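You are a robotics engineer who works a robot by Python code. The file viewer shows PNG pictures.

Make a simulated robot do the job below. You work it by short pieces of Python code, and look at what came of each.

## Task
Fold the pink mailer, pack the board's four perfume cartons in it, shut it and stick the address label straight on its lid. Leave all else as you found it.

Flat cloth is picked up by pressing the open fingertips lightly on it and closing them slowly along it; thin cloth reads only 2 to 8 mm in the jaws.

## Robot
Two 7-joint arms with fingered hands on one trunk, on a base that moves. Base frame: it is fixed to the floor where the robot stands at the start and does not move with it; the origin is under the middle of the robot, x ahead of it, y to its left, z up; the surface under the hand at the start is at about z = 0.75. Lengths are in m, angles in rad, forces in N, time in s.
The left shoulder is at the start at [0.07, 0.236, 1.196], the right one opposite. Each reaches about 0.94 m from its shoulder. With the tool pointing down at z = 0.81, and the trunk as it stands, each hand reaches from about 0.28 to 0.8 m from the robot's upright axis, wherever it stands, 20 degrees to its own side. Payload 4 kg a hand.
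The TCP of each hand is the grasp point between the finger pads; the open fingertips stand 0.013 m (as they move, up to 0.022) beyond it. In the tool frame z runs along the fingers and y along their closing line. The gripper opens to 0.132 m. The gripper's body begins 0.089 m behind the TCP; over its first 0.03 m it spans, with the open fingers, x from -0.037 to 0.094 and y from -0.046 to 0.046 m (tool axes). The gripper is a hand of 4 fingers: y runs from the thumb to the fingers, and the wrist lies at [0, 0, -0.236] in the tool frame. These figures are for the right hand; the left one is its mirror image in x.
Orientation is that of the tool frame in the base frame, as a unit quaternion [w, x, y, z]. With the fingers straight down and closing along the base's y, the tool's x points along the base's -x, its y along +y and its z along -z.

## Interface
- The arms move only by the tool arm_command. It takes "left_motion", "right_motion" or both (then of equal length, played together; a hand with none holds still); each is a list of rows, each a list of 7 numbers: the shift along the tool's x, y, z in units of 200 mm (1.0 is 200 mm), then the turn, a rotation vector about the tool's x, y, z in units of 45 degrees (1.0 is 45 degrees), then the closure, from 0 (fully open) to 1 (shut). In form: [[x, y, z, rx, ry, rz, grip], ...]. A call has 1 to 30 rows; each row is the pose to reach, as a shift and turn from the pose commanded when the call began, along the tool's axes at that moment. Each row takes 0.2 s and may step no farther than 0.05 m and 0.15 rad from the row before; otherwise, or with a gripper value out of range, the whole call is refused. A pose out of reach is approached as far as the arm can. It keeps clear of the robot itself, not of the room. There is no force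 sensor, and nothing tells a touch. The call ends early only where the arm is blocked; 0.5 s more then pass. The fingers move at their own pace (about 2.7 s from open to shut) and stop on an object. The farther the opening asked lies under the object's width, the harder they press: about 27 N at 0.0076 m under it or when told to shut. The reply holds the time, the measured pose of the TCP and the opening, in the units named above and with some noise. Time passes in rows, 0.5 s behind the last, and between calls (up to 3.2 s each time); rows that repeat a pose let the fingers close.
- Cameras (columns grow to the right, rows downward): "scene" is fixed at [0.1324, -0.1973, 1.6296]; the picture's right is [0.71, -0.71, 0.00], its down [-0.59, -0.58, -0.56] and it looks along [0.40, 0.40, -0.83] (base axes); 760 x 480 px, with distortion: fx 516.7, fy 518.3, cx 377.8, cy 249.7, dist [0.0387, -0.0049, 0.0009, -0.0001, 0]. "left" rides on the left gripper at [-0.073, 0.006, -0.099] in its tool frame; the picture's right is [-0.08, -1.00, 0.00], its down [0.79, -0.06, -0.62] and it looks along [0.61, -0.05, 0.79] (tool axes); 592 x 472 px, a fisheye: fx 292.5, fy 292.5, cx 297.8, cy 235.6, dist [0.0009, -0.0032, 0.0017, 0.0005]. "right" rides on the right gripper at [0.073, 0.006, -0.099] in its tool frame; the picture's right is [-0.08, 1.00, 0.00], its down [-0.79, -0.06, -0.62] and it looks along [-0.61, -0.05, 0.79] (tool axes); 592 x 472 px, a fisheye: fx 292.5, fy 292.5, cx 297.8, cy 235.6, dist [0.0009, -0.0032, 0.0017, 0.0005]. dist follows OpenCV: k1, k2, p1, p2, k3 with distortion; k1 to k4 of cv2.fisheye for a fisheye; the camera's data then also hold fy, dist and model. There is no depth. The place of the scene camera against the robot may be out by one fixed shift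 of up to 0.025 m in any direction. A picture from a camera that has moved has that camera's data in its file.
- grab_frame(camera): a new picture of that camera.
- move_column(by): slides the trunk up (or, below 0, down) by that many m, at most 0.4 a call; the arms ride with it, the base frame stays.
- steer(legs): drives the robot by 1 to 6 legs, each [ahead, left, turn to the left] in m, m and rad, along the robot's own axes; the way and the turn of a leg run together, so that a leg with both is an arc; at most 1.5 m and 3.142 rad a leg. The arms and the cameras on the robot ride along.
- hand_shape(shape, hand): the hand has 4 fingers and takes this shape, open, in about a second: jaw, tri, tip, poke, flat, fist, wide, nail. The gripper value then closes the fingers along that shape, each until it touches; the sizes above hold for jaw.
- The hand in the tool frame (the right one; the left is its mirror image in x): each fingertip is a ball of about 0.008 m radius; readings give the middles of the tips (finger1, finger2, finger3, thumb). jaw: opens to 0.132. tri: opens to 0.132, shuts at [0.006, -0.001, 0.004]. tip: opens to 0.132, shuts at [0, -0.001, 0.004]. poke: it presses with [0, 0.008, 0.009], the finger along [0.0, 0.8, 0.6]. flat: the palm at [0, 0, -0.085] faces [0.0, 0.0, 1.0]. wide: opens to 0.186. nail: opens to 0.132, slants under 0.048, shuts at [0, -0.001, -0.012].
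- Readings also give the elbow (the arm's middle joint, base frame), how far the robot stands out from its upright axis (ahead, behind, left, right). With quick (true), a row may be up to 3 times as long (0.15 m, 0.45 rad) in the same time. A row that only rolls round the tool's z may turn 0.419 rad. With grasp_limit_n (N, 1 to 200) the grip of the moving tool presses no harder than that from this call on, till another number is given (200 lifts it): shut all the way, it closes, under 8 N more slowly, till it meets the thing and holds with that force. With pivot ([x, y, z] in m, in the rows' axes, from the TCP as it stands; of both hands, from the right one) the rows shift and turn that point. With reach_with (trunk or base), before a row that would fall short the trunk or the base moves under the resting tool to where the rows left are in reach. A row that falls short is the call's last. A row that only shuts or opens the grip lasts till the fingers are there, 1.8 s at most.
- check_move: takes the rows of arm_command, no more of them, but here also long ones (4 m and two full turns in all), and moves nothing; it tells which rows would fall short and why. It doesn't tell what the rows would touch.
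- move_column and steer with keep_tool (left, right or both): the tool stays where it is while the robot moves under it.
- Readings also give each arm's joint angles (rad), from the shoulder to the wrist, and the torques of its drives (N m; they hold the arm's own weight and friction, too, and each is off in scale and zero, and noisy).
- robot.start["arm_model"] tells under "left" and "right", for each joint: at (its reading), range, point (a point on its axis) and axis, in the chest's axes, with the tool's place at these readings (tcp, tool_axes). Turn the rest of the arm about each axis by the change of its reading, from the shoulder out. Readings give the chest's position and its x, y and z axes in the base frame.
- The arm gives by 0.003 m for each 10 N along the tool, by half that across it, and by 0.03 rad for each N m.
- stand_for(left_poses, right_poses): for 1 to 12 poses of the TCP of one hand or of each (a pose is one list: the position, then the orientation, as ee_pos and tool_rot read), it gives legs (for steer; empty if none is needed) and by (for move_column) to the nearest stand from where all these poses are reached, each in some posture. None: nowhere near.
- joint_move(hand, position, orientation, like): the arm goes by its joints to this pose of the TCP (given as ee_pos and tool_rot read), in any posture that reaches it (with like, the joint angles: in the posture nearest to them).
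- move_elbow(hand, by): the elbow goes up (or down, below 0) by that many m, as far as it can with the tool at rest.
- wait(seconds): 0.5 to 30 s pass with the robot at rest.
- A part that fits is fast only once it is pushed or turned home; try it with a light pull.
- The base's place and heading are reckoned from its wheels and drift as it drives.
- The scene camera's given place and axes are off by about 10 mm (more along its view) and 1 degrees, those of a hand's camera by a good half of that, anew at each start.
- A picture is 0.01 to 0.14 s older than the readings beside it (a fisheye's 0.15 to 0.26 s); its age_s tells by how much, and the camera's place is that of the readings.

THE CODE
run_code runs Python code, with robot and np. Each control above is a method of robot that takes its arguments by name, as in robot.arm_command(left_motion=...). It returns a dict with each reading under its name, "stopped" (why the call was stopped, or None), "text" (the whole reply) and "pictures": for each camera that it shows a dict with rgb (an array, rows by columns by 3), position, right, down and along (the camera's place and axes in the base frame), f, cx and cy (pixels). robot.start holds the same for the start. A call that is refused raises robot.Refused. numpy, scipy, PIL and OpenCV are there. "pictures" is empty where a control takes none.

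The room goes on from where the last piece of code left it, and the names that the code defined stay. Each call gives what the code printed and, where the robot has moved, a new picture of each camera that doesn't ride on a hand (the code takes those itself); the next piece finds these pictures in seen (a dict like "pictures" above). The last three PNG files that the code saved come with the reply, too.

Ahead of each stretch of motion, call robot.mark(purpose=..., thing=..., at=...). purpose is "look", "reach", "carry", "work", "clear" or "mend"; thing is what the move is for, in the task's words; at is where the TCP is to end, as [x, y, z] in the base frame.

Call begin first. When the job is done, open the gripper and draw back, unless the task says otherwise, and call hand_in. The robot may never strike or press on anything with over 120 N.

Request:
begin()

```text
The code runs in /workdir/runs/start0.
time: 0.0
left_ee_pos: [0.2654, 0.6073, 1.0185]
left_tool_rot: [-0.001, 0.0, 1.0, 0.0]
left_grip_width: 0.1315
left_shape: jaw
left_fingertips: [[-0.0226, 0.0744, 0.0045], [-0.0006, 0.0739, 0.0055], [0.0229, 0.0734, 0.0049], [-0.0005, -0.0755, 0.0036]]
left_joint angles: [2.615, 0.211, 1.833, 2.026, 0.599, 0.674, -2.454]
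left_joint torques: [8.76, -10.21, -6.81, -6.44, -0.03, -0.11, 0.01]
left_elbow: [0.2417, 0.338, 1.4799]
right_ee_pos: [0.5548, -0.0501, 0.9625]
right_tool_rot: [0.0, -0.001, 1.0, 0.0]
right_grip_width: 0.1318
right_shape: jaw
right_fingertips: [[0.0229, 0.0743, 0.0056], [-0.0001, 0.0739, 0.0058], [-0.0235, 0.0741, 0.0048], [-0.0001, -0.0745, 0.004]]
right_joint angles: [1.881, 0.257, -1.782, 1.503, -1.461, 0.305, 1.232]
right_joint torques: [23.02, 1.59, 8.22, -2.74, 0.22, 0.03, -0.06]
right_elbow: [0.4017, -0.2948, 1.296]
trunk travel left (down, up): [-0.675, 0.265]
robot x, y, heading: [-0.0018, 0.0005, 0.0]
stands out: [0.605, 0.288, 0.691, 0.364]
chest position: [0.0025, 0.0025, 1.1957]
chest axes: [[1.0, 0.0, -0.0032], [0.0, 1.0, -0.0013], [0.0032, 0.0013, 1.0]]
at 0 s; pictures: scene
```

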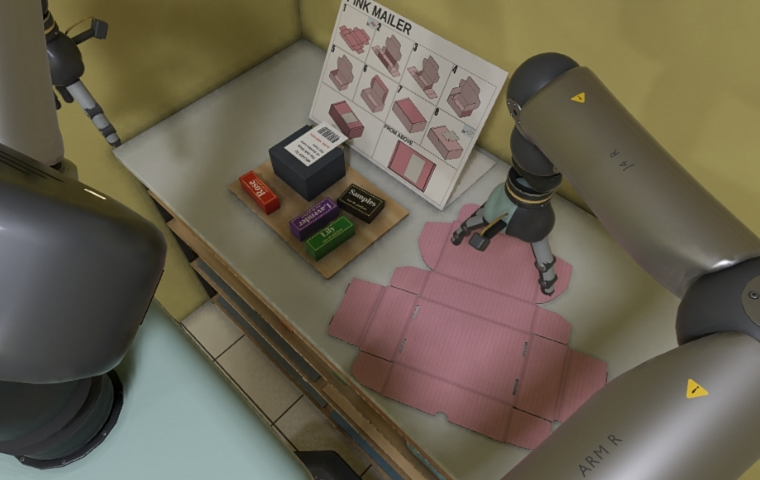

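```python
from PIL import Image
import cv2, json
print(robot.start.keys())
print(robot.start['pictures'].keys())
for c in ['scene','left','right']:
    r=robot.grab_frame(camera=c)
    p=r['pictures'][c]
    print(c,{k:v for k,v in p.items() if k!='rgb'})
    im=Image.fromarray(p['rgb'])
    im=im.resize((im.width*2,im.height*2),Image.LANCZOS)
    im.save(f'{c}.png')
print(r['text'])
print(robot.start['arm_model'])
print([x for x in dir(robot) if not x.startswith('_')])
```

```text
dict_keys(['stopped', 'text', 'time', 'left_ee_pos', 'left_tool_rot', 'left_grip_width', 'left_shape', 'left_fingertips', 'left_joint angles', 'left_joint torques', 'left_elbow', 'right_ee_pos', 'right_tool_rot', 'right_grip_width', 'right_shape', 'right_fingertips', 'right_joint angles', 'right_joint torques', 'right_elbow', 'trunk travel left (down, up)', 'robot x, y, heading', 'stands out', 'chest position', 'chest axes', 'pictures', 'arm_model'])
dict_keys(['scene', 'right', 'left'])
scene {'position': array([ 0.1324, -0.1973,  1.6296]), 'right': array([ 0.7063, -0.708 ,  0.    ]), 'down': array([-0.586 , -0.5846, -0.5612]), 'along': array([ 0.3973,  0.3963, -0.8277]), 'f': 516.7, 'cx': 377.8, 'cy': 249.7, 'fy': 518.3, 'dist': array([ 0.0387, -0.0049,  0.0009, -0.0001,  0.    ]), 'model': 'radial', 'age_s': 0.108}
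left {'position': array([0.3385, 0.6124, 1.1188]), 'right': array([ 0.0766, -0.997 ,  0.0021]), 'down': array([-0.7843, -0.059 ,  0.6176]), 'along': array([-0.6157, -0.049 , -0.7865]), 'f': 292.5, 'cx': 297.8, 'cy': 235.6, 'fy': 292.5, 'dist': array([ 0.0009, -0.0032,  0.0017,  0.0005]), 'model': 'fisheye', 'age_s': 0.185}
right {'position': array([ 0.4813, -0.0427,  1.0603]), 'right': array([7.77e-02, 9.97e-01, 9.00e-04]), 'down': array([ 0.7854, -0.0617,  0.6159]), 'along': array([ 0.6141, -0.0472, -0.7878]), 'f': 292.5, 'cx': 297.8, 'cy': 235.6, 'fy': 292.5, 'dist': array([ 0.0009, -0.0032,  0.0017,  0.0005]), 'model': 'fisheye', 'age_s': 0.186}
taken
{'left': {'at': [2.61503, 0.21031, 1.83207, 2.02703, 0.599, 0.67352, -2.45376], 'range': [[-1.15192, 2.96706], [-0.40143, 2.56563], [-2.56563, 2.56563], [0.03491, 2.51327], [-1.46608, 1.46608], [-2.00713, 2.00713], [-3.00197, 3.00197]], 'point': [[0.0661, 0.1607, 0.0007], [0.0661, 0.2339, 0.0008], [0.117, 0.2555, 0.0891], [0.2397, 0.3357, 0.2856], [0.2258, 0.5667, 0.1246], [0.2572, 0.6046, 0.0635], [0.2575, 0.6047, 0.0085]], 'axis': [[0.0, -1.0, -0.0013], [-0.8662, -0.0007, 0.4998], [-0.4888, -0.2077, -0.8473], [-0.8637, 0.2521, 0.4364], [-0.4929, -0.6029, -0.6273], [-0.7725, 0.635, -0.0032], [-0.0054, -0.0015, 1.0]], 'slides': [False, False, False, False, False, False, False], 'tcp': [0.2585, 0.605, -0.1728], 'tool_axes': [[-1.0, 0.0002, -0.0054], [0.0002, 1.0, 0.0015], [0.0054, 0.0015, -1.0]]}, 'right': {'at': [1.88164, 0.25569, -1.78163, 1.5029, -1.46084, 0.30631, 1.23308], 'range': [[-1.15192, 2.96706], [-0.40143, 2.56563], [-2.56563, 2.56563], [0.03491, 2.51327], [-1.46608, 1.46608], [-2.00713, 2.00713], [-3.00197, 3.00197]], 'point': [[0.0661, -0.1639, 0.0003], [0.0661, -0.2371, 0.0002], [0.162, -0.2635, 0.0313], [0.3952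, -0.2954, 0.1001], [0.5247, -0.0457, 0.0814], [0.5474, -0.0534, 0.0067], [0.5477, -0.0533, -0.0483]], 'axis': [[0.0, -1.0, -0.0013], [0.3089, 0.0013, -0.9511], [0.9202, -0.2534, 0.2985], [-0.2517, 0.2011, 0.9467], [0.8977, -0.317, 0.3061], [0.3318, 0.9433, 0.0037], [0.0058, 0.0019, -1.0]], 'slides': [False, False, False, False, False, False, False], 'tcp': [0.5488, -0.053, -0.2296], 'tool_axes': [[-1.0, 0.0005, -0.0058], [0.0005, 1.0, 0.0019], [0.0058, 0.0019, -1.0]]}}
['Refused', 'start']
at 0 s; pictures: scene.png, left.png, right.png
```

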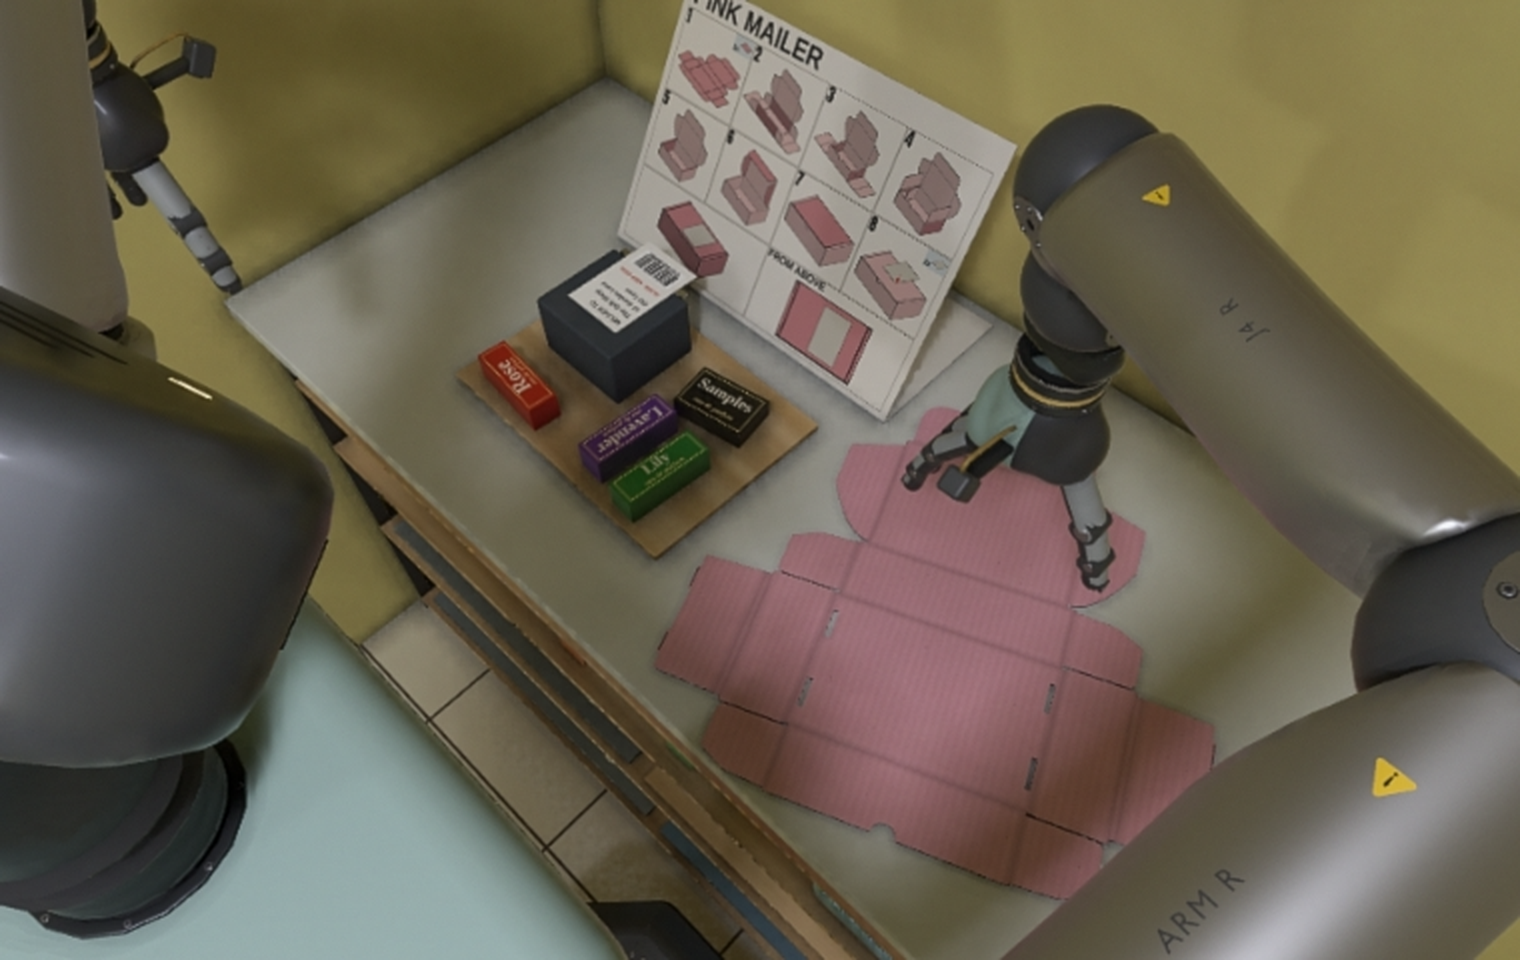

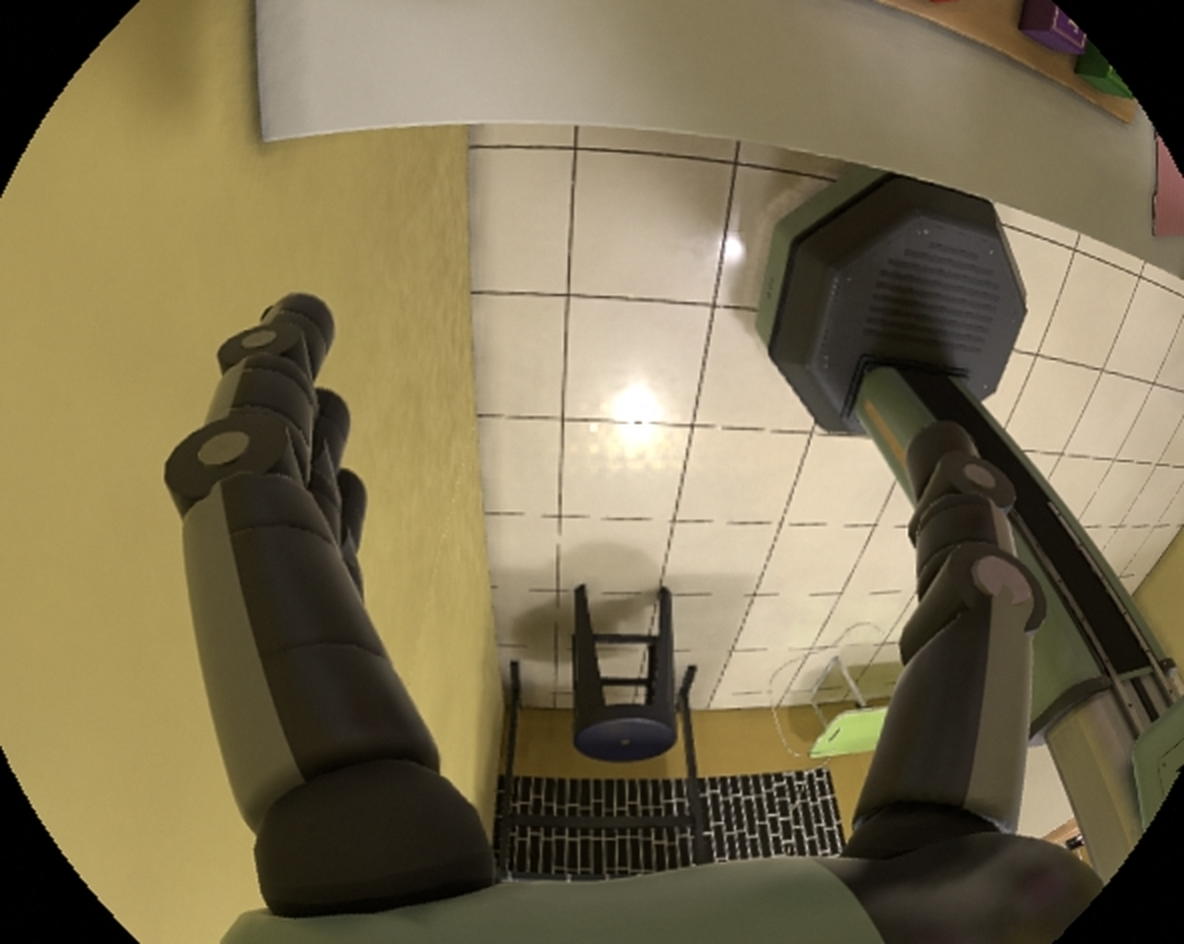

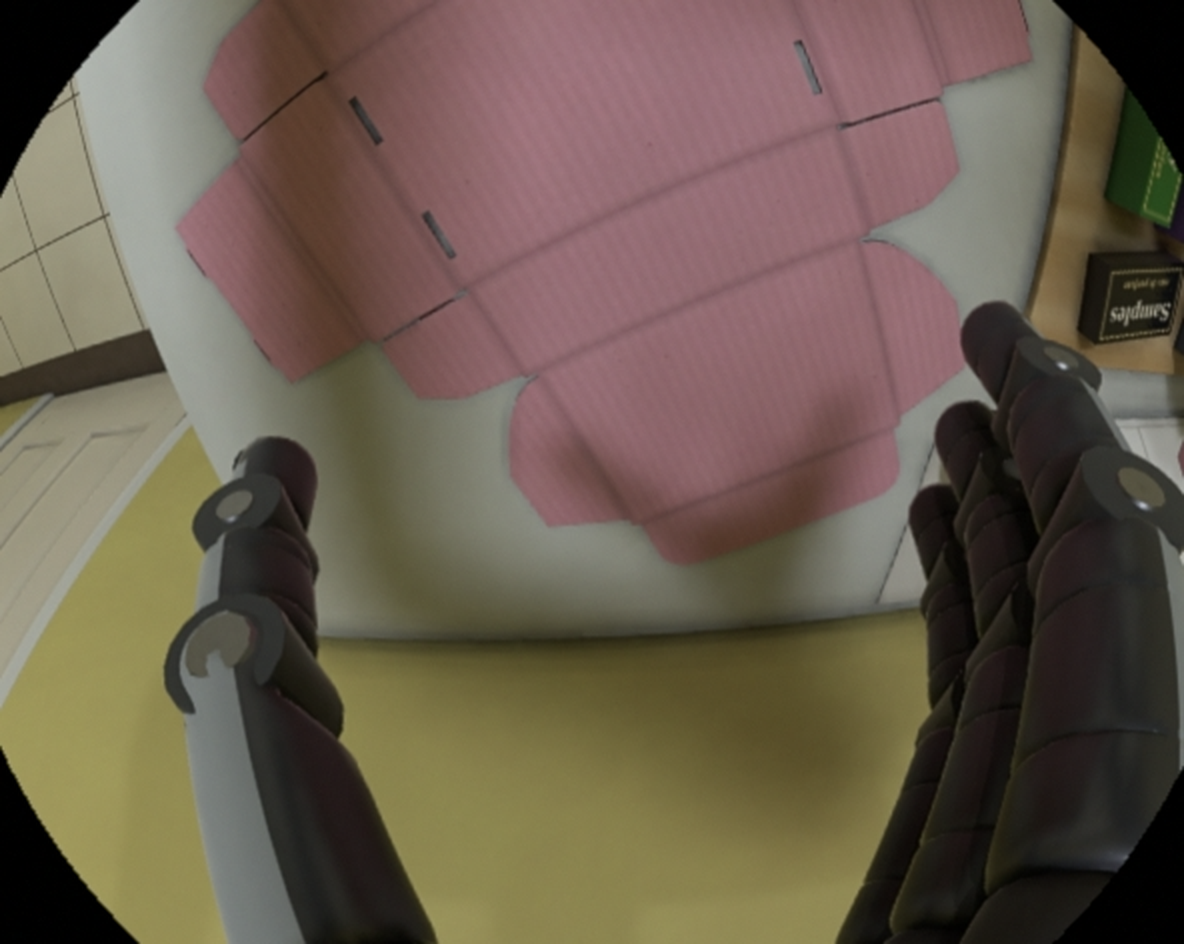

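```python
from scipy.spatial.transform import Rotation as Rot
def camR(p): return np.array([p['right'],p['down'],p['along']])  # rows
def proj(p,X):
    X=np.atleast_2d(np.asarray(X,float))
    c=(X-p['position'])@camR(p).T
    d=np.asarray(p['dist'],float)
    if p['model']=='fisheye':
        r=np.hypot(c[:,0],c[:,1]); th=np.arctan2(r,c[:,2])
        td=th*(1+d[0]*th**2+d[1]*th**4+d[2]*th**6+d[3]*th**8)
        s=td/np.maximum(r,1e-9)
        x,y=c[:,0]*s,c[:,1]*s
    else:
        a,b=c[:,0]/c[:,2],c[:,1]/c[:,2]; r2=a*a+b*b
        k=1+d[0]*r2+d[1]*r2**2+d[4]*r2**3
        x=a*k+2*d[2]*a*b+d[3]*(r2+2*a*a); y=b*k+d[2]*(r2+2*b*b)+2*d[3]*a*b
    return np.stack([p['f']*x+p['cx'],p['fy']*y+p['cy']],1)
def ray(p,uv):
    uv=np.atleast_2d(np.asarray(uv,float))
    d=np.asarray(p['dist'],float)
    x=(uv[:,0]-p['cx'])/p['f']; y=(uv[:,1]-p['cy'])/p['fy']
    if p['model']=='fisheye':
        td=np.hypot(x,y); th=td.copy()
        for _ in range(20): th=td/(1+d[0]*th**2+d[1]*th**4+d[2]*th**6+d[3]*th**8)
        s=np.sin(th)/np.maximum(td,1e-9)
        c=np.stack([x*s,y*s,np.cos(th)],1)
    else:
        K=np.array([[p['f'],0,p['cx']],[0,p['fy'],p['cy']],[0,0,1]])
        n=cv2.undistortPoints(uv.reshape(-1,1,2),K,d).reshape(-1,2)
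        c=np.c_[n,np.ones(len(n))]; c/=np.linalg.norm(c,axis=1)[:,None]
    return c@camR(p)
def onz(p,uv,z):
    r=ray(p,uv); t=(z-p['position'][2])/r[:,2]
    return p['position']+r*t[:,None]
def tri(obs):
    A=np.zeros((3,3)); b=np.zeros(3)
    for p,uv in obs:
        r=ray(p,uv)[0]; M=np.eye(3)-np.outer(r,r); A+=M; b+=M@p['position']
    X=np.linalg.solve(A,b)
    return X,[np.round(proj(p,X)[0]-np.array(uv),1) for p,uv in obs]
def ortho(p,z,xr,yr,res=0.001,grid=0.05):
    # picture: up = +x, left = +y
    xs=np.arange(xr[1],xr[0],-res); ys=np.arange(yr[1],yr[0],-res)
    XX,YY=np.meshgrid(xs,ys,indexing='ij')
    uv=proj(p,np.stack([XX.ravel(),YY.ravel(),np.full(XX.size,z)],1)).astype(np.float32)
    im=cv2.remap(p['rgb'],uv[:,0].reshape(XX.shape),uv[:,1].reshape(XX.shape),cv2.INTER_CUBIC)
    im=np.ascontiguousarray(im)
    if grid:
        for x in np.arange(np.ceil(xr[0]/grid)*grid,xr[1],grid):
            r=int(round((xr[1]-x)/res)); cv2.line(im,(0,r),(12,r),(255,255,0),1); cv2.putText(im,f'{x:.2f}',(14,r+4),0,0.4,(255,255,0),1)
        for y in np.arange(np.ceil(yr[0]/grid)*grid,yr[1],grid):
            c=int(round((yr[1]-y)/res)); cv2.line(im,(c,0),(c,12),(255,255,0),1); cv2.putText(im,f'{y:.2f}',(c-15,24),0,0.4,(255,255,0),1)
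    return im
def grab(c): return robot.grab_frame(camera=c)['pictures'][c]
def grabavg(c,n=6):
    ps=[grab(c) for _ in range(n)]
    p=dict(ps[0]); p['rgb']=np.mean([q['rgb'].astype(float) for q in ps],0).round().astype(np.uint8)
    for k in ['position','right','down','along']: p[k]=np.mean([q[k] for q in ps],0)
    return p
def save(im,name): Image.fromarray(im).save(name)
def crop(p,x0,y0,x1,y1,s,name):
    im=Image.fromarray(p['rgb'] if isinstance(p,dict) else p).crop((x0,y0,x1,y1)); im=im.resize((int(im.width*s),int(im.height*s)),Image.LANCZOS); im.save(name)
S0=grabavg('scene',12); R0=grabavg('right',8); L0=grabavg('left',4)
src=np.float32([[345,-10],[508,73],[443,209],[309,118]])
dst=np.float32([[0,0],[1500,0],[1500,1200],[0,1200]])
H=cv2.getPerspectiveTransform(src,dst)
save(cv2.warpPerspective(S0['rgb'],H,(1500,1200),flags=cv2.INTER_LANCZOS4),'card.png')
save(ortho(S0,0.75,(0.2,0.9),(-0.5,0.65),0.0008),'o1.png')
save(ortho(R0,0.75,(0.2,0.9),(-0.5,0.65),0.0008),'o2.png')
```

```text
at 0 s; pictures: card.png, o1.png, o2.png
```

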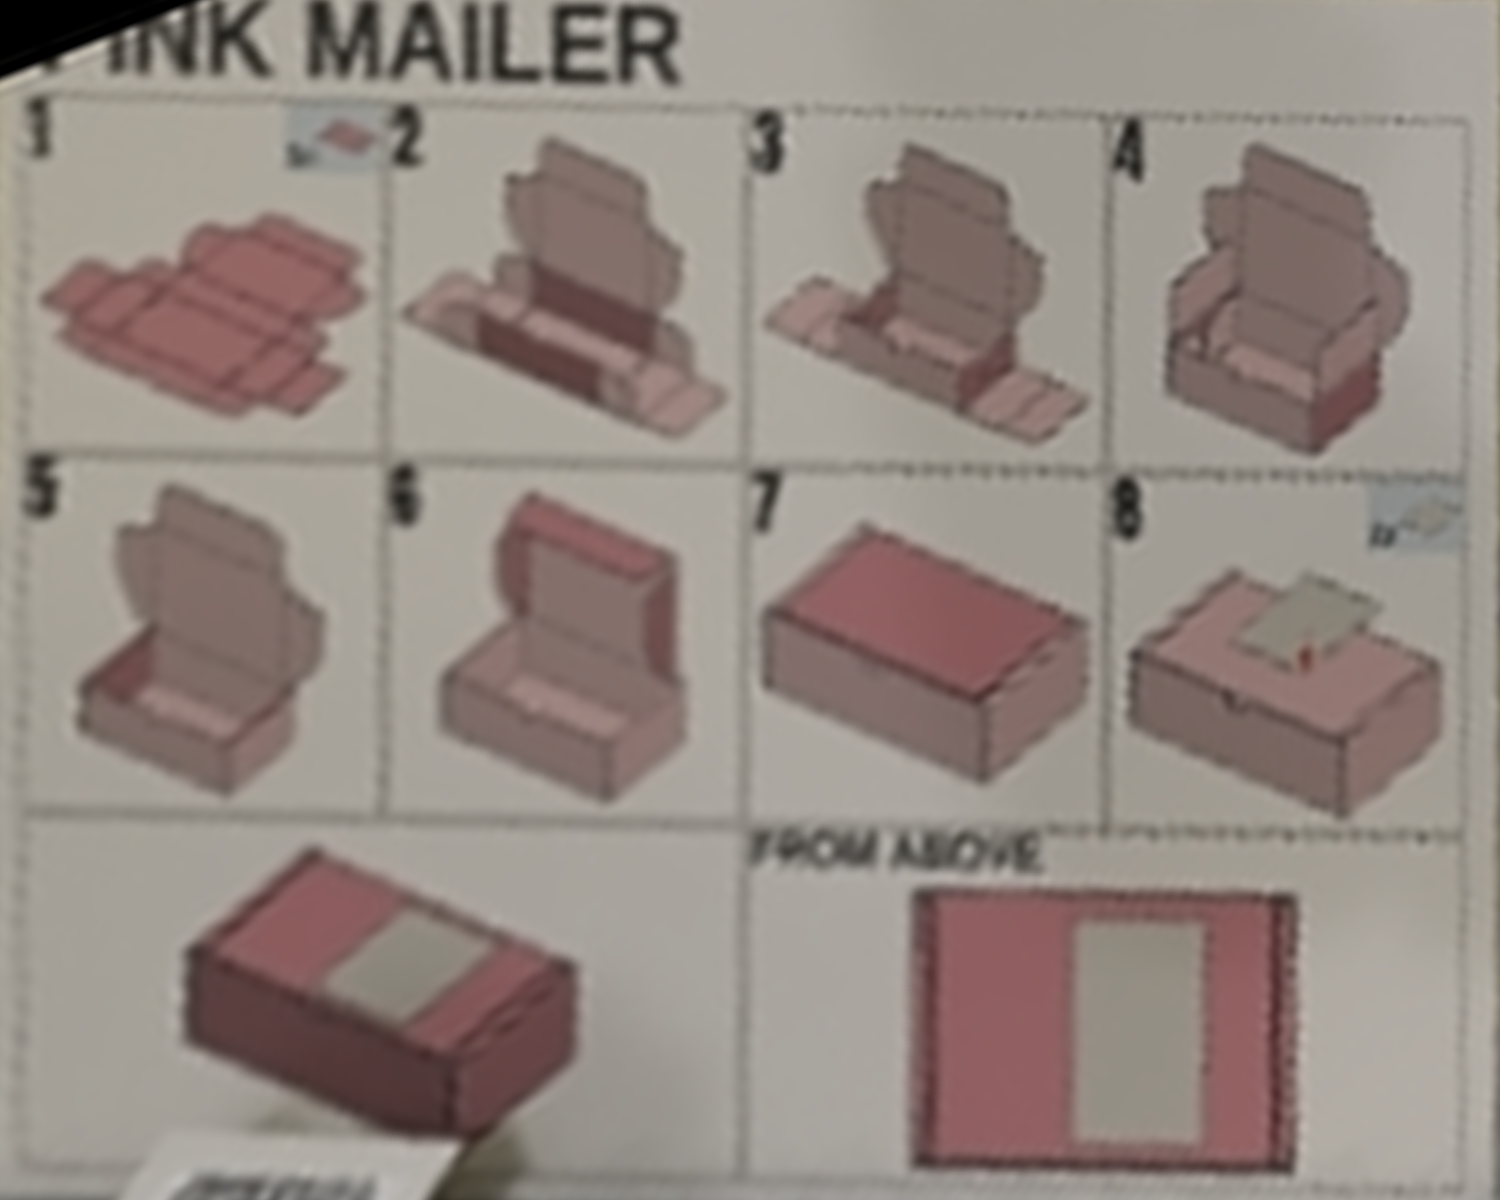

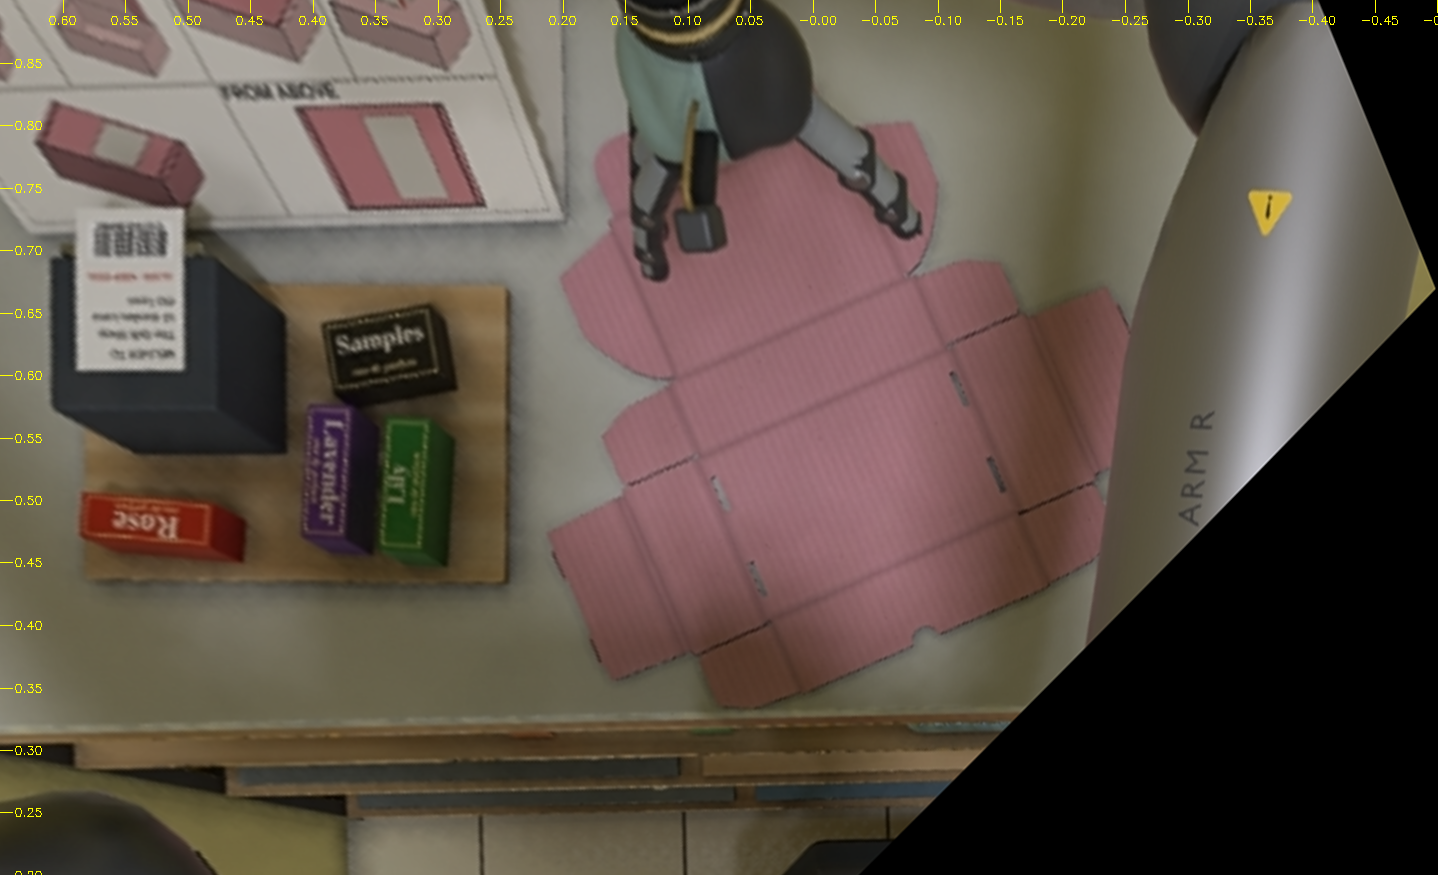

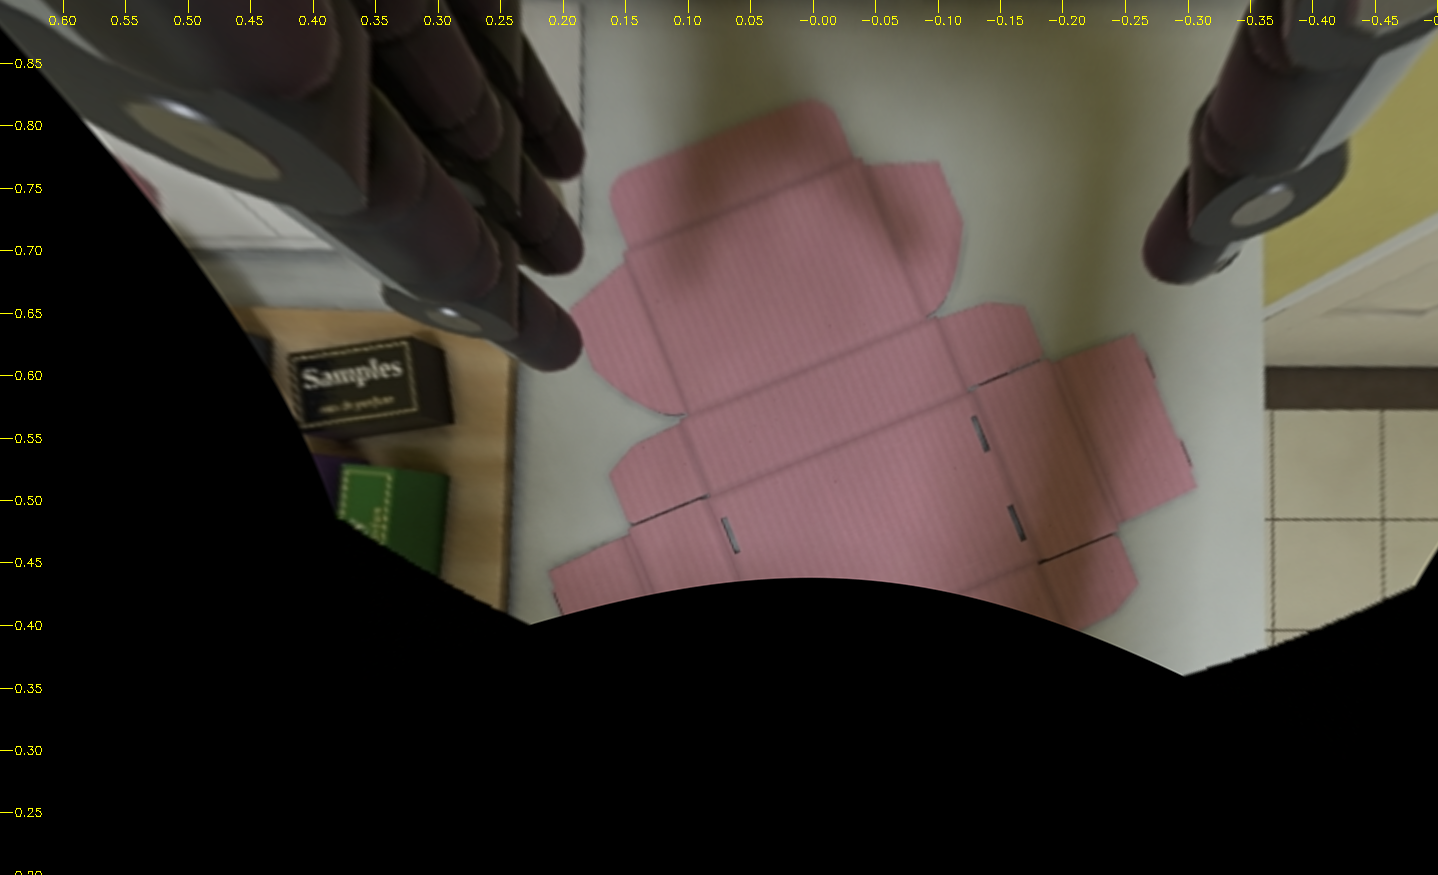

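```python
crop(S0,310,190,630,460,4.5,'a.png')
crop(R0,70,0,310,300,4.5,'b.png')
crop(R0,300,0,560,300,4.5,'c.png')
```

```text
at 0 s; pictures: a.png, b.png, c.png
```

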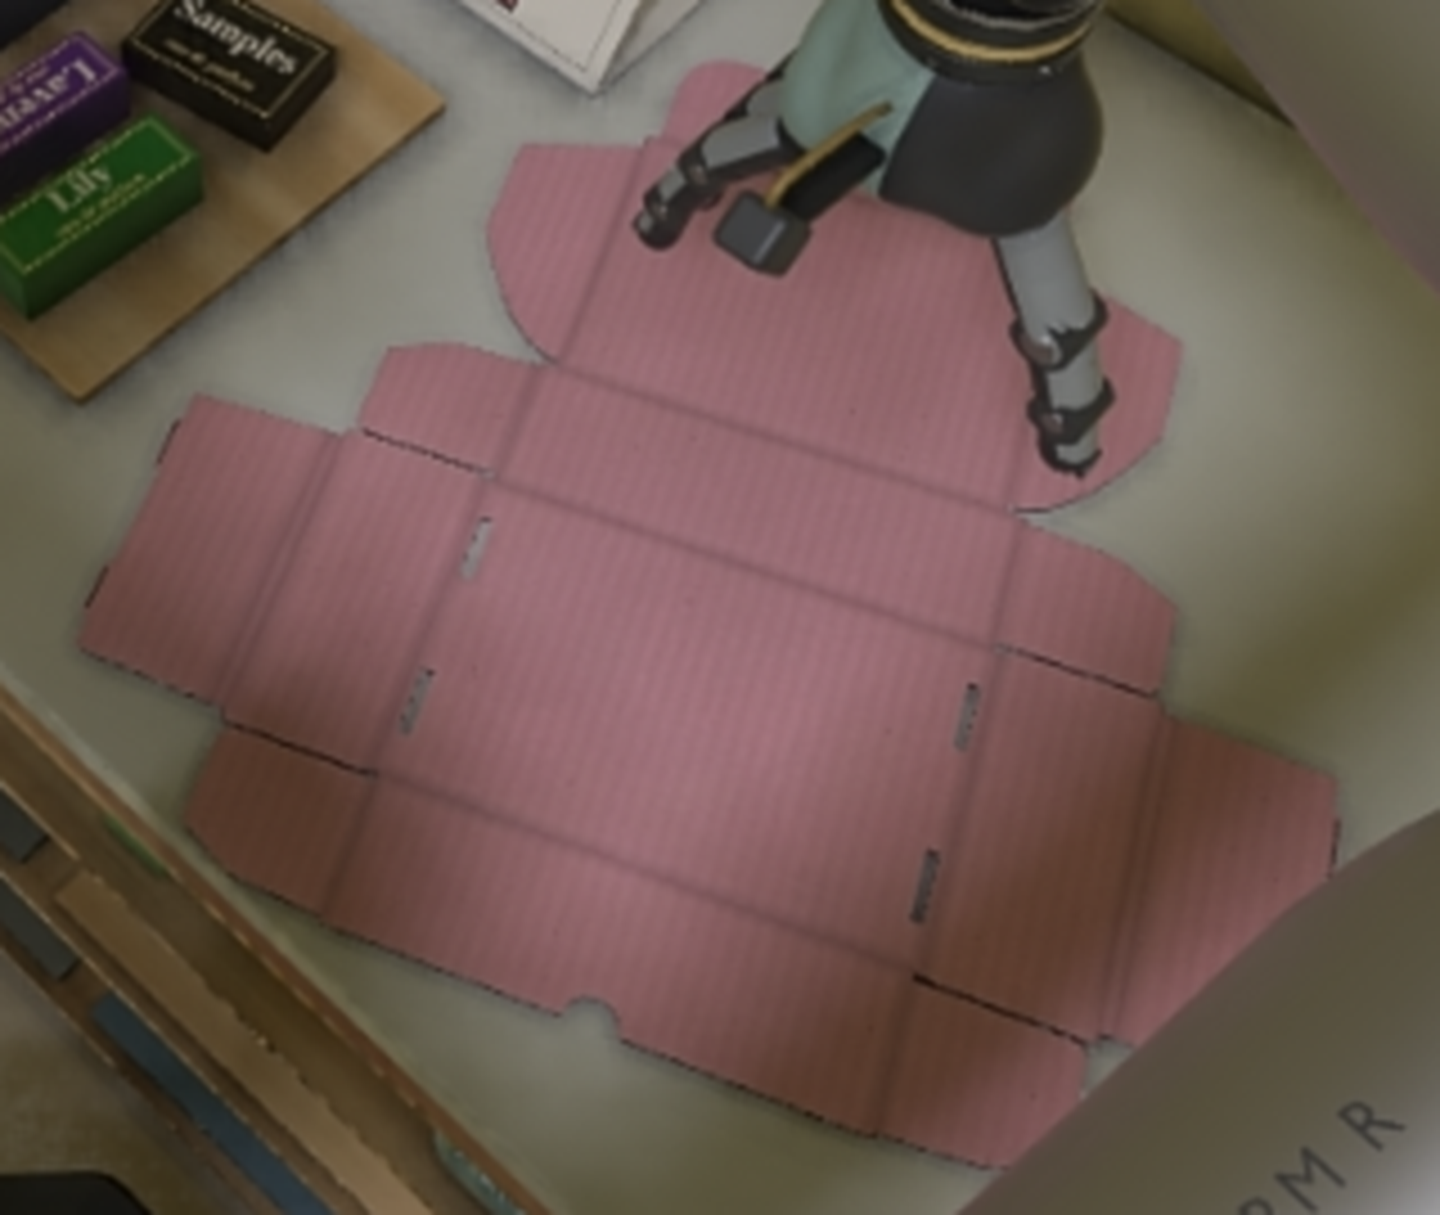

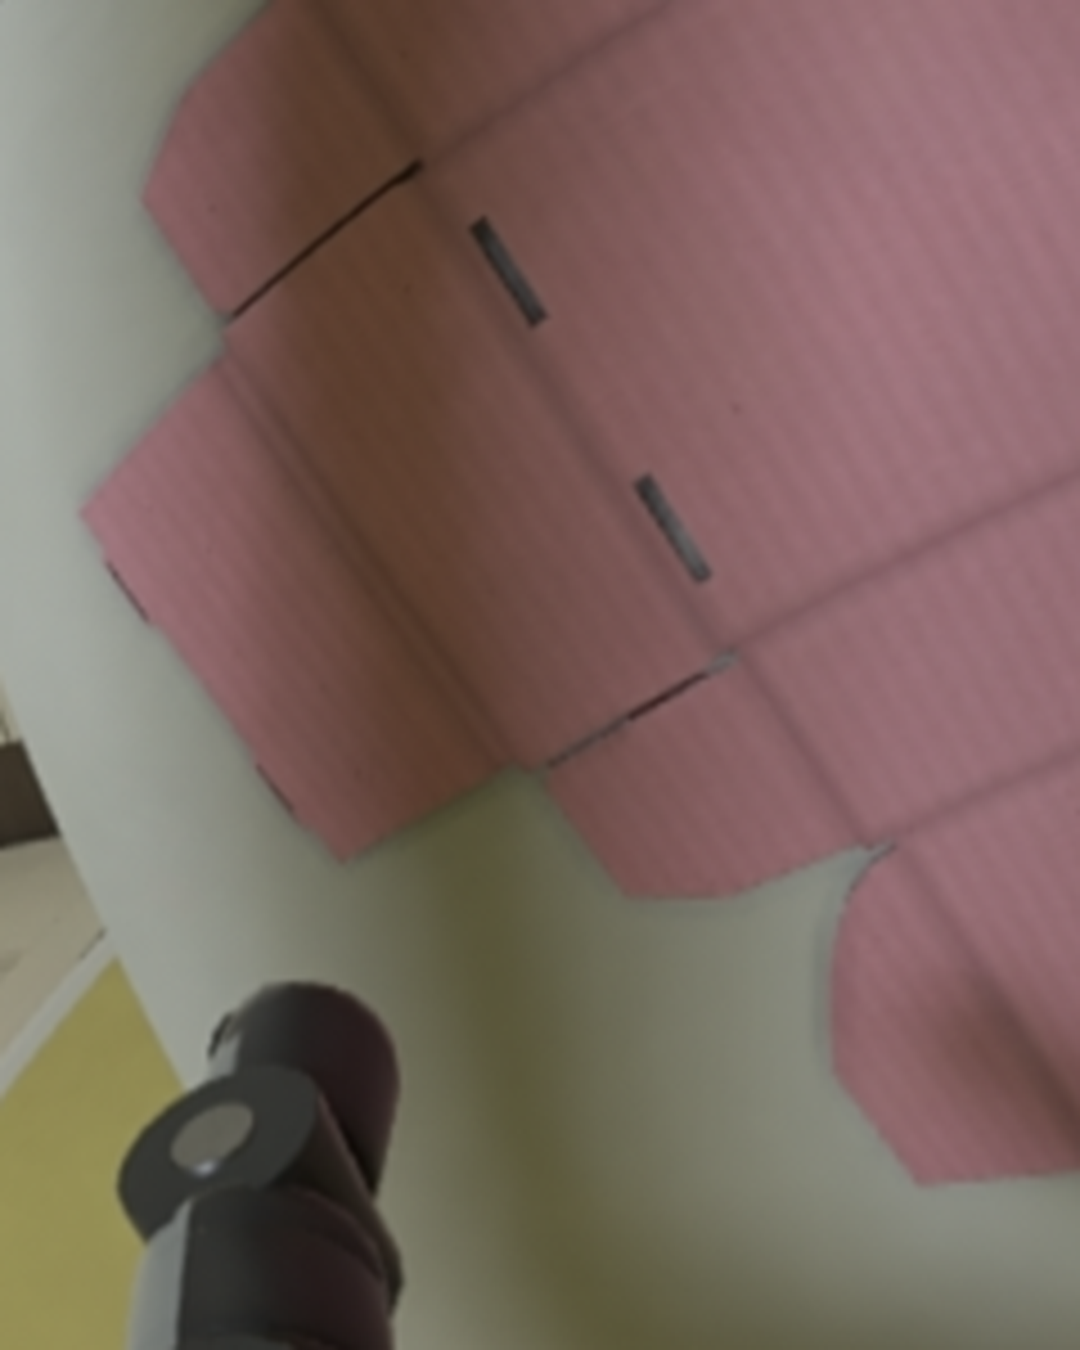

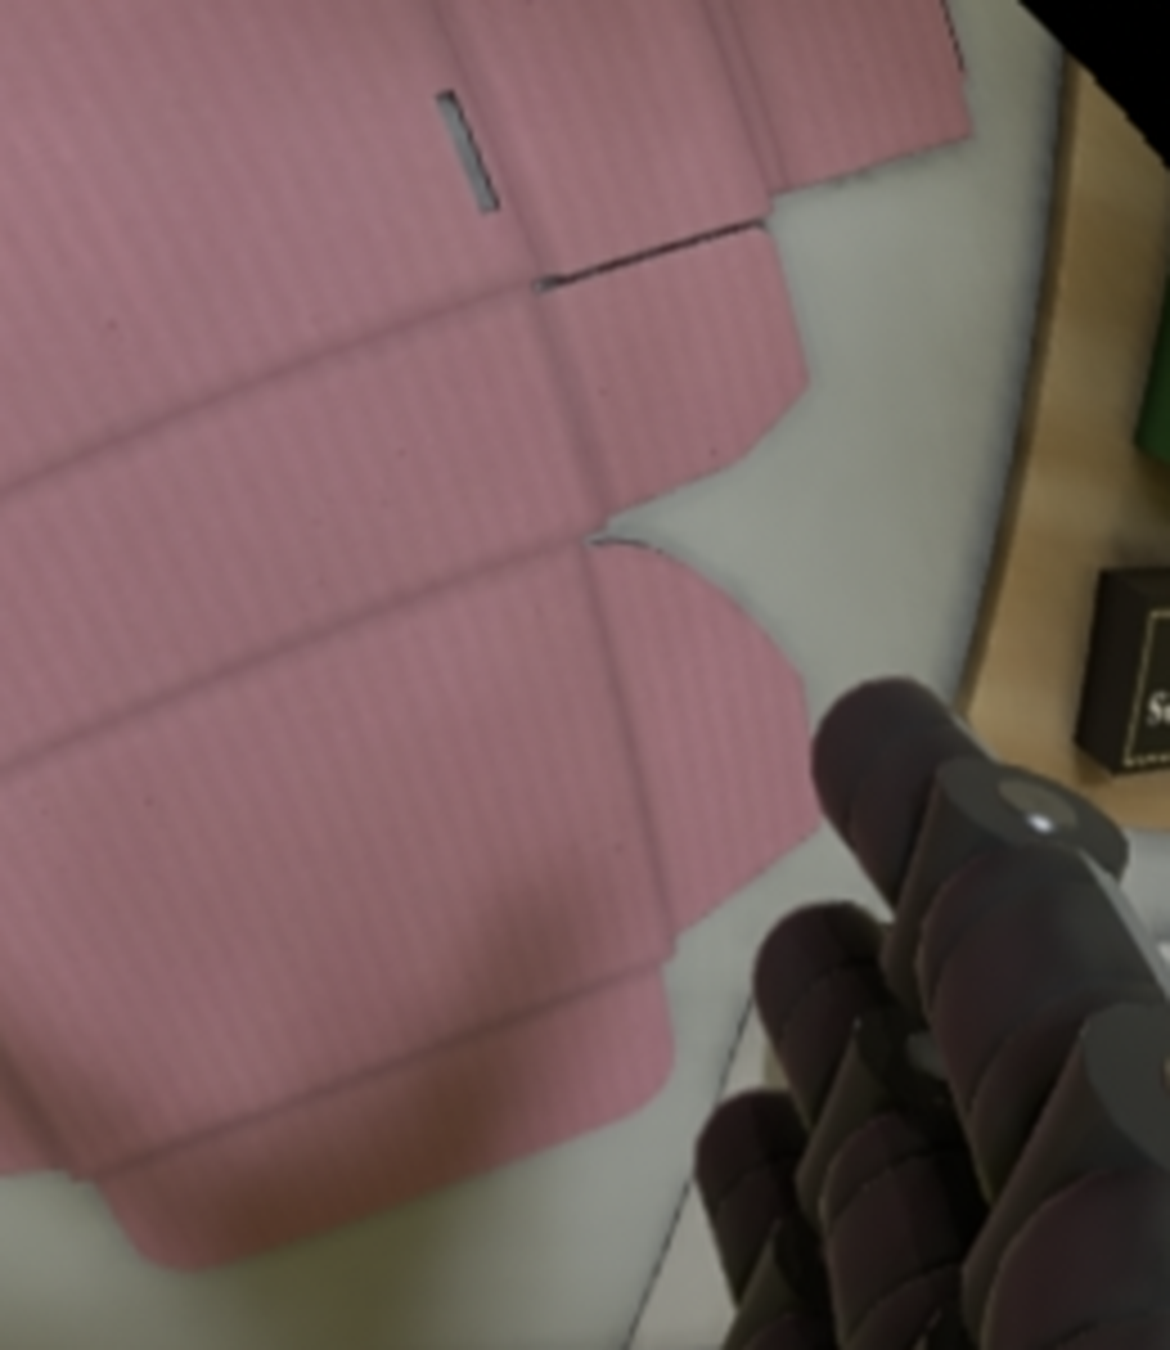

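```python
from scipy.optimize import least_squares
def px(o,s): return lambda u,v:(o[0]+(u+.5)/s-.5,o[1]+(v+.5)/s-.5)
A=px((310,190),4.5); B=px((70,0),4.5); C=px((300,0),4.5)
flat={'FR':(A(915,975),B(420,163)),'BR':(A(1000,649),B(737,655)),'BL':(A(492,474),C(537,288)),
's1':(A(918,920),B(480,222)),'s2':(A(933,852),B(537,322)),'s3':(A(961,748),B(642,480)),'s4':(A(973,686),B(703,578)),
's5':(A(468,576),C(445,94)),'s6':(A(486,519),C(489,210))}
oth={'Rin_b':(A(1337,778),B(345,862)),'Lin_b':(A(197,394),C(971,135)),'Lw_b':(A(362,429),C(765,222)),'Rw_b':(A(1160,695),B(548,766)),
'Rw_f':(A(1090,1045),B(230,320)),
'earBL':(A(388,348),C(808,383)),'earBR':(A(1176,607),B(628,895)),'lidL':(A(555,362),C(590,541)),'lidR':(A(1015,512),B(893,845)),
'wingR':(A(1182,343),B(922,1186)),'lidLf':(A(645,138),C(675,955))}
def adj(p,d):
    q=dict(p); R=Rot.from_rotvec(d[3:6]).as_matrix()
    q['position']=p['position']+d[:3]
    for k in['right','down','along']: q[k]=R@p[k]
    return q
def qR(q): return Rot.from_quat([q[1],q[2],q[3],q[0]]).as_matrix()
st=robot.start
Rr=qR(st['right_tool_rot']); tipsR=np.array(st['right_ee_pos'])+np.array(st['right_fingertips'])@Rr.T
Rl=qR(st['left_tool_rot']); tipsL=np.array(st['left_ee_pos'])+np.array(st['left_fingertips'])@Rl.T
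print(tipsR,tipsL)
print('scene pred',proj(S0,tipsR),proj(S0,tipsL),proj(S0,[R0['position'],L0['position']]))
print('obs',A(660,228),A(1078,455))
print('right pred',proj(R0,tipsR))
print('left pred',proj(L0,tipsL))
im=cv2.resize(R0['rgb'],None,fx=2,fy=2,interpolation=cv2.INTER_CUBIC)
for t in tipsR:
    u=proj(R0,t)[0]; rr=0.008/np.linalg.norm(t-R0['position'])*292.5
    cv2.circle(im,(int(u[0]*2+.5),int(u[1]*2+.5)),int(rr*2),(0,255,0),1)
save(im,'a.png')
im=cv2.resize(L0['rgb'],None,fx=2,fy=2,interpolation=cv2.INTER_CUBIC)
for t in tipsL:
    u=proj(L0,t)[0]; rr=0.008/np.linalg.norm(t-L0['position'])*292.5
    cv2.circle(im,(int(u[0]*2+.5),int(u[1]*2+.5)),int(rr*2),(0,255,0),1)
save(im,'b.png')
crop(S0,30,0,150,170,7,'c.png')
```

```text
[[ 0.53175145  0.02415405  0.9569    ]
 [ 0.5547522   0.02380005  0.9567    ]
 [ 0.57815175  0.02404685  0.9577    ]
 [ 0.555049   -0.12459965  0.9585    ]] [[0.28799095 0.6817     1.01395481]
 [0.265989   0.6812     1.01299881]
 [0.24249025 0.6807     1.01364581]
 [0.2658928  0.5318     1.01489901]]
scene pred [[458.46147674 258.77804482]
 [468.07049058 250.2750101 ]
 [477.45484903 241.15757074]
 [548.30071733 309.60665573]] [[ 85.87870882 101.58207833]
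 [ 74.34903    108.08582575]
 [ 61.26186014 114.39593331]
 [118.91374044 151.67220332]] [[483.43399777 268.79483137]
 [106.24201369  54.08303641]]
obs (456.27777777777777, 240.27777777777777) (549.1666666666666, 290.72222222222223)
right pred [[462.67438264 169.66852459]
 [451.68468353 213.72896763]
 [442.33880723 252.71057222]
 [142.39013405 236.16642218]]
left pred [[129.13494781 168.23921737]
 [140.68462438 209.1254888 ]
 [151.58488387 247.82645827]
 [449.77849587 230.57056371]]
at 0 s; pictures: a.png, b.png, c.png
```

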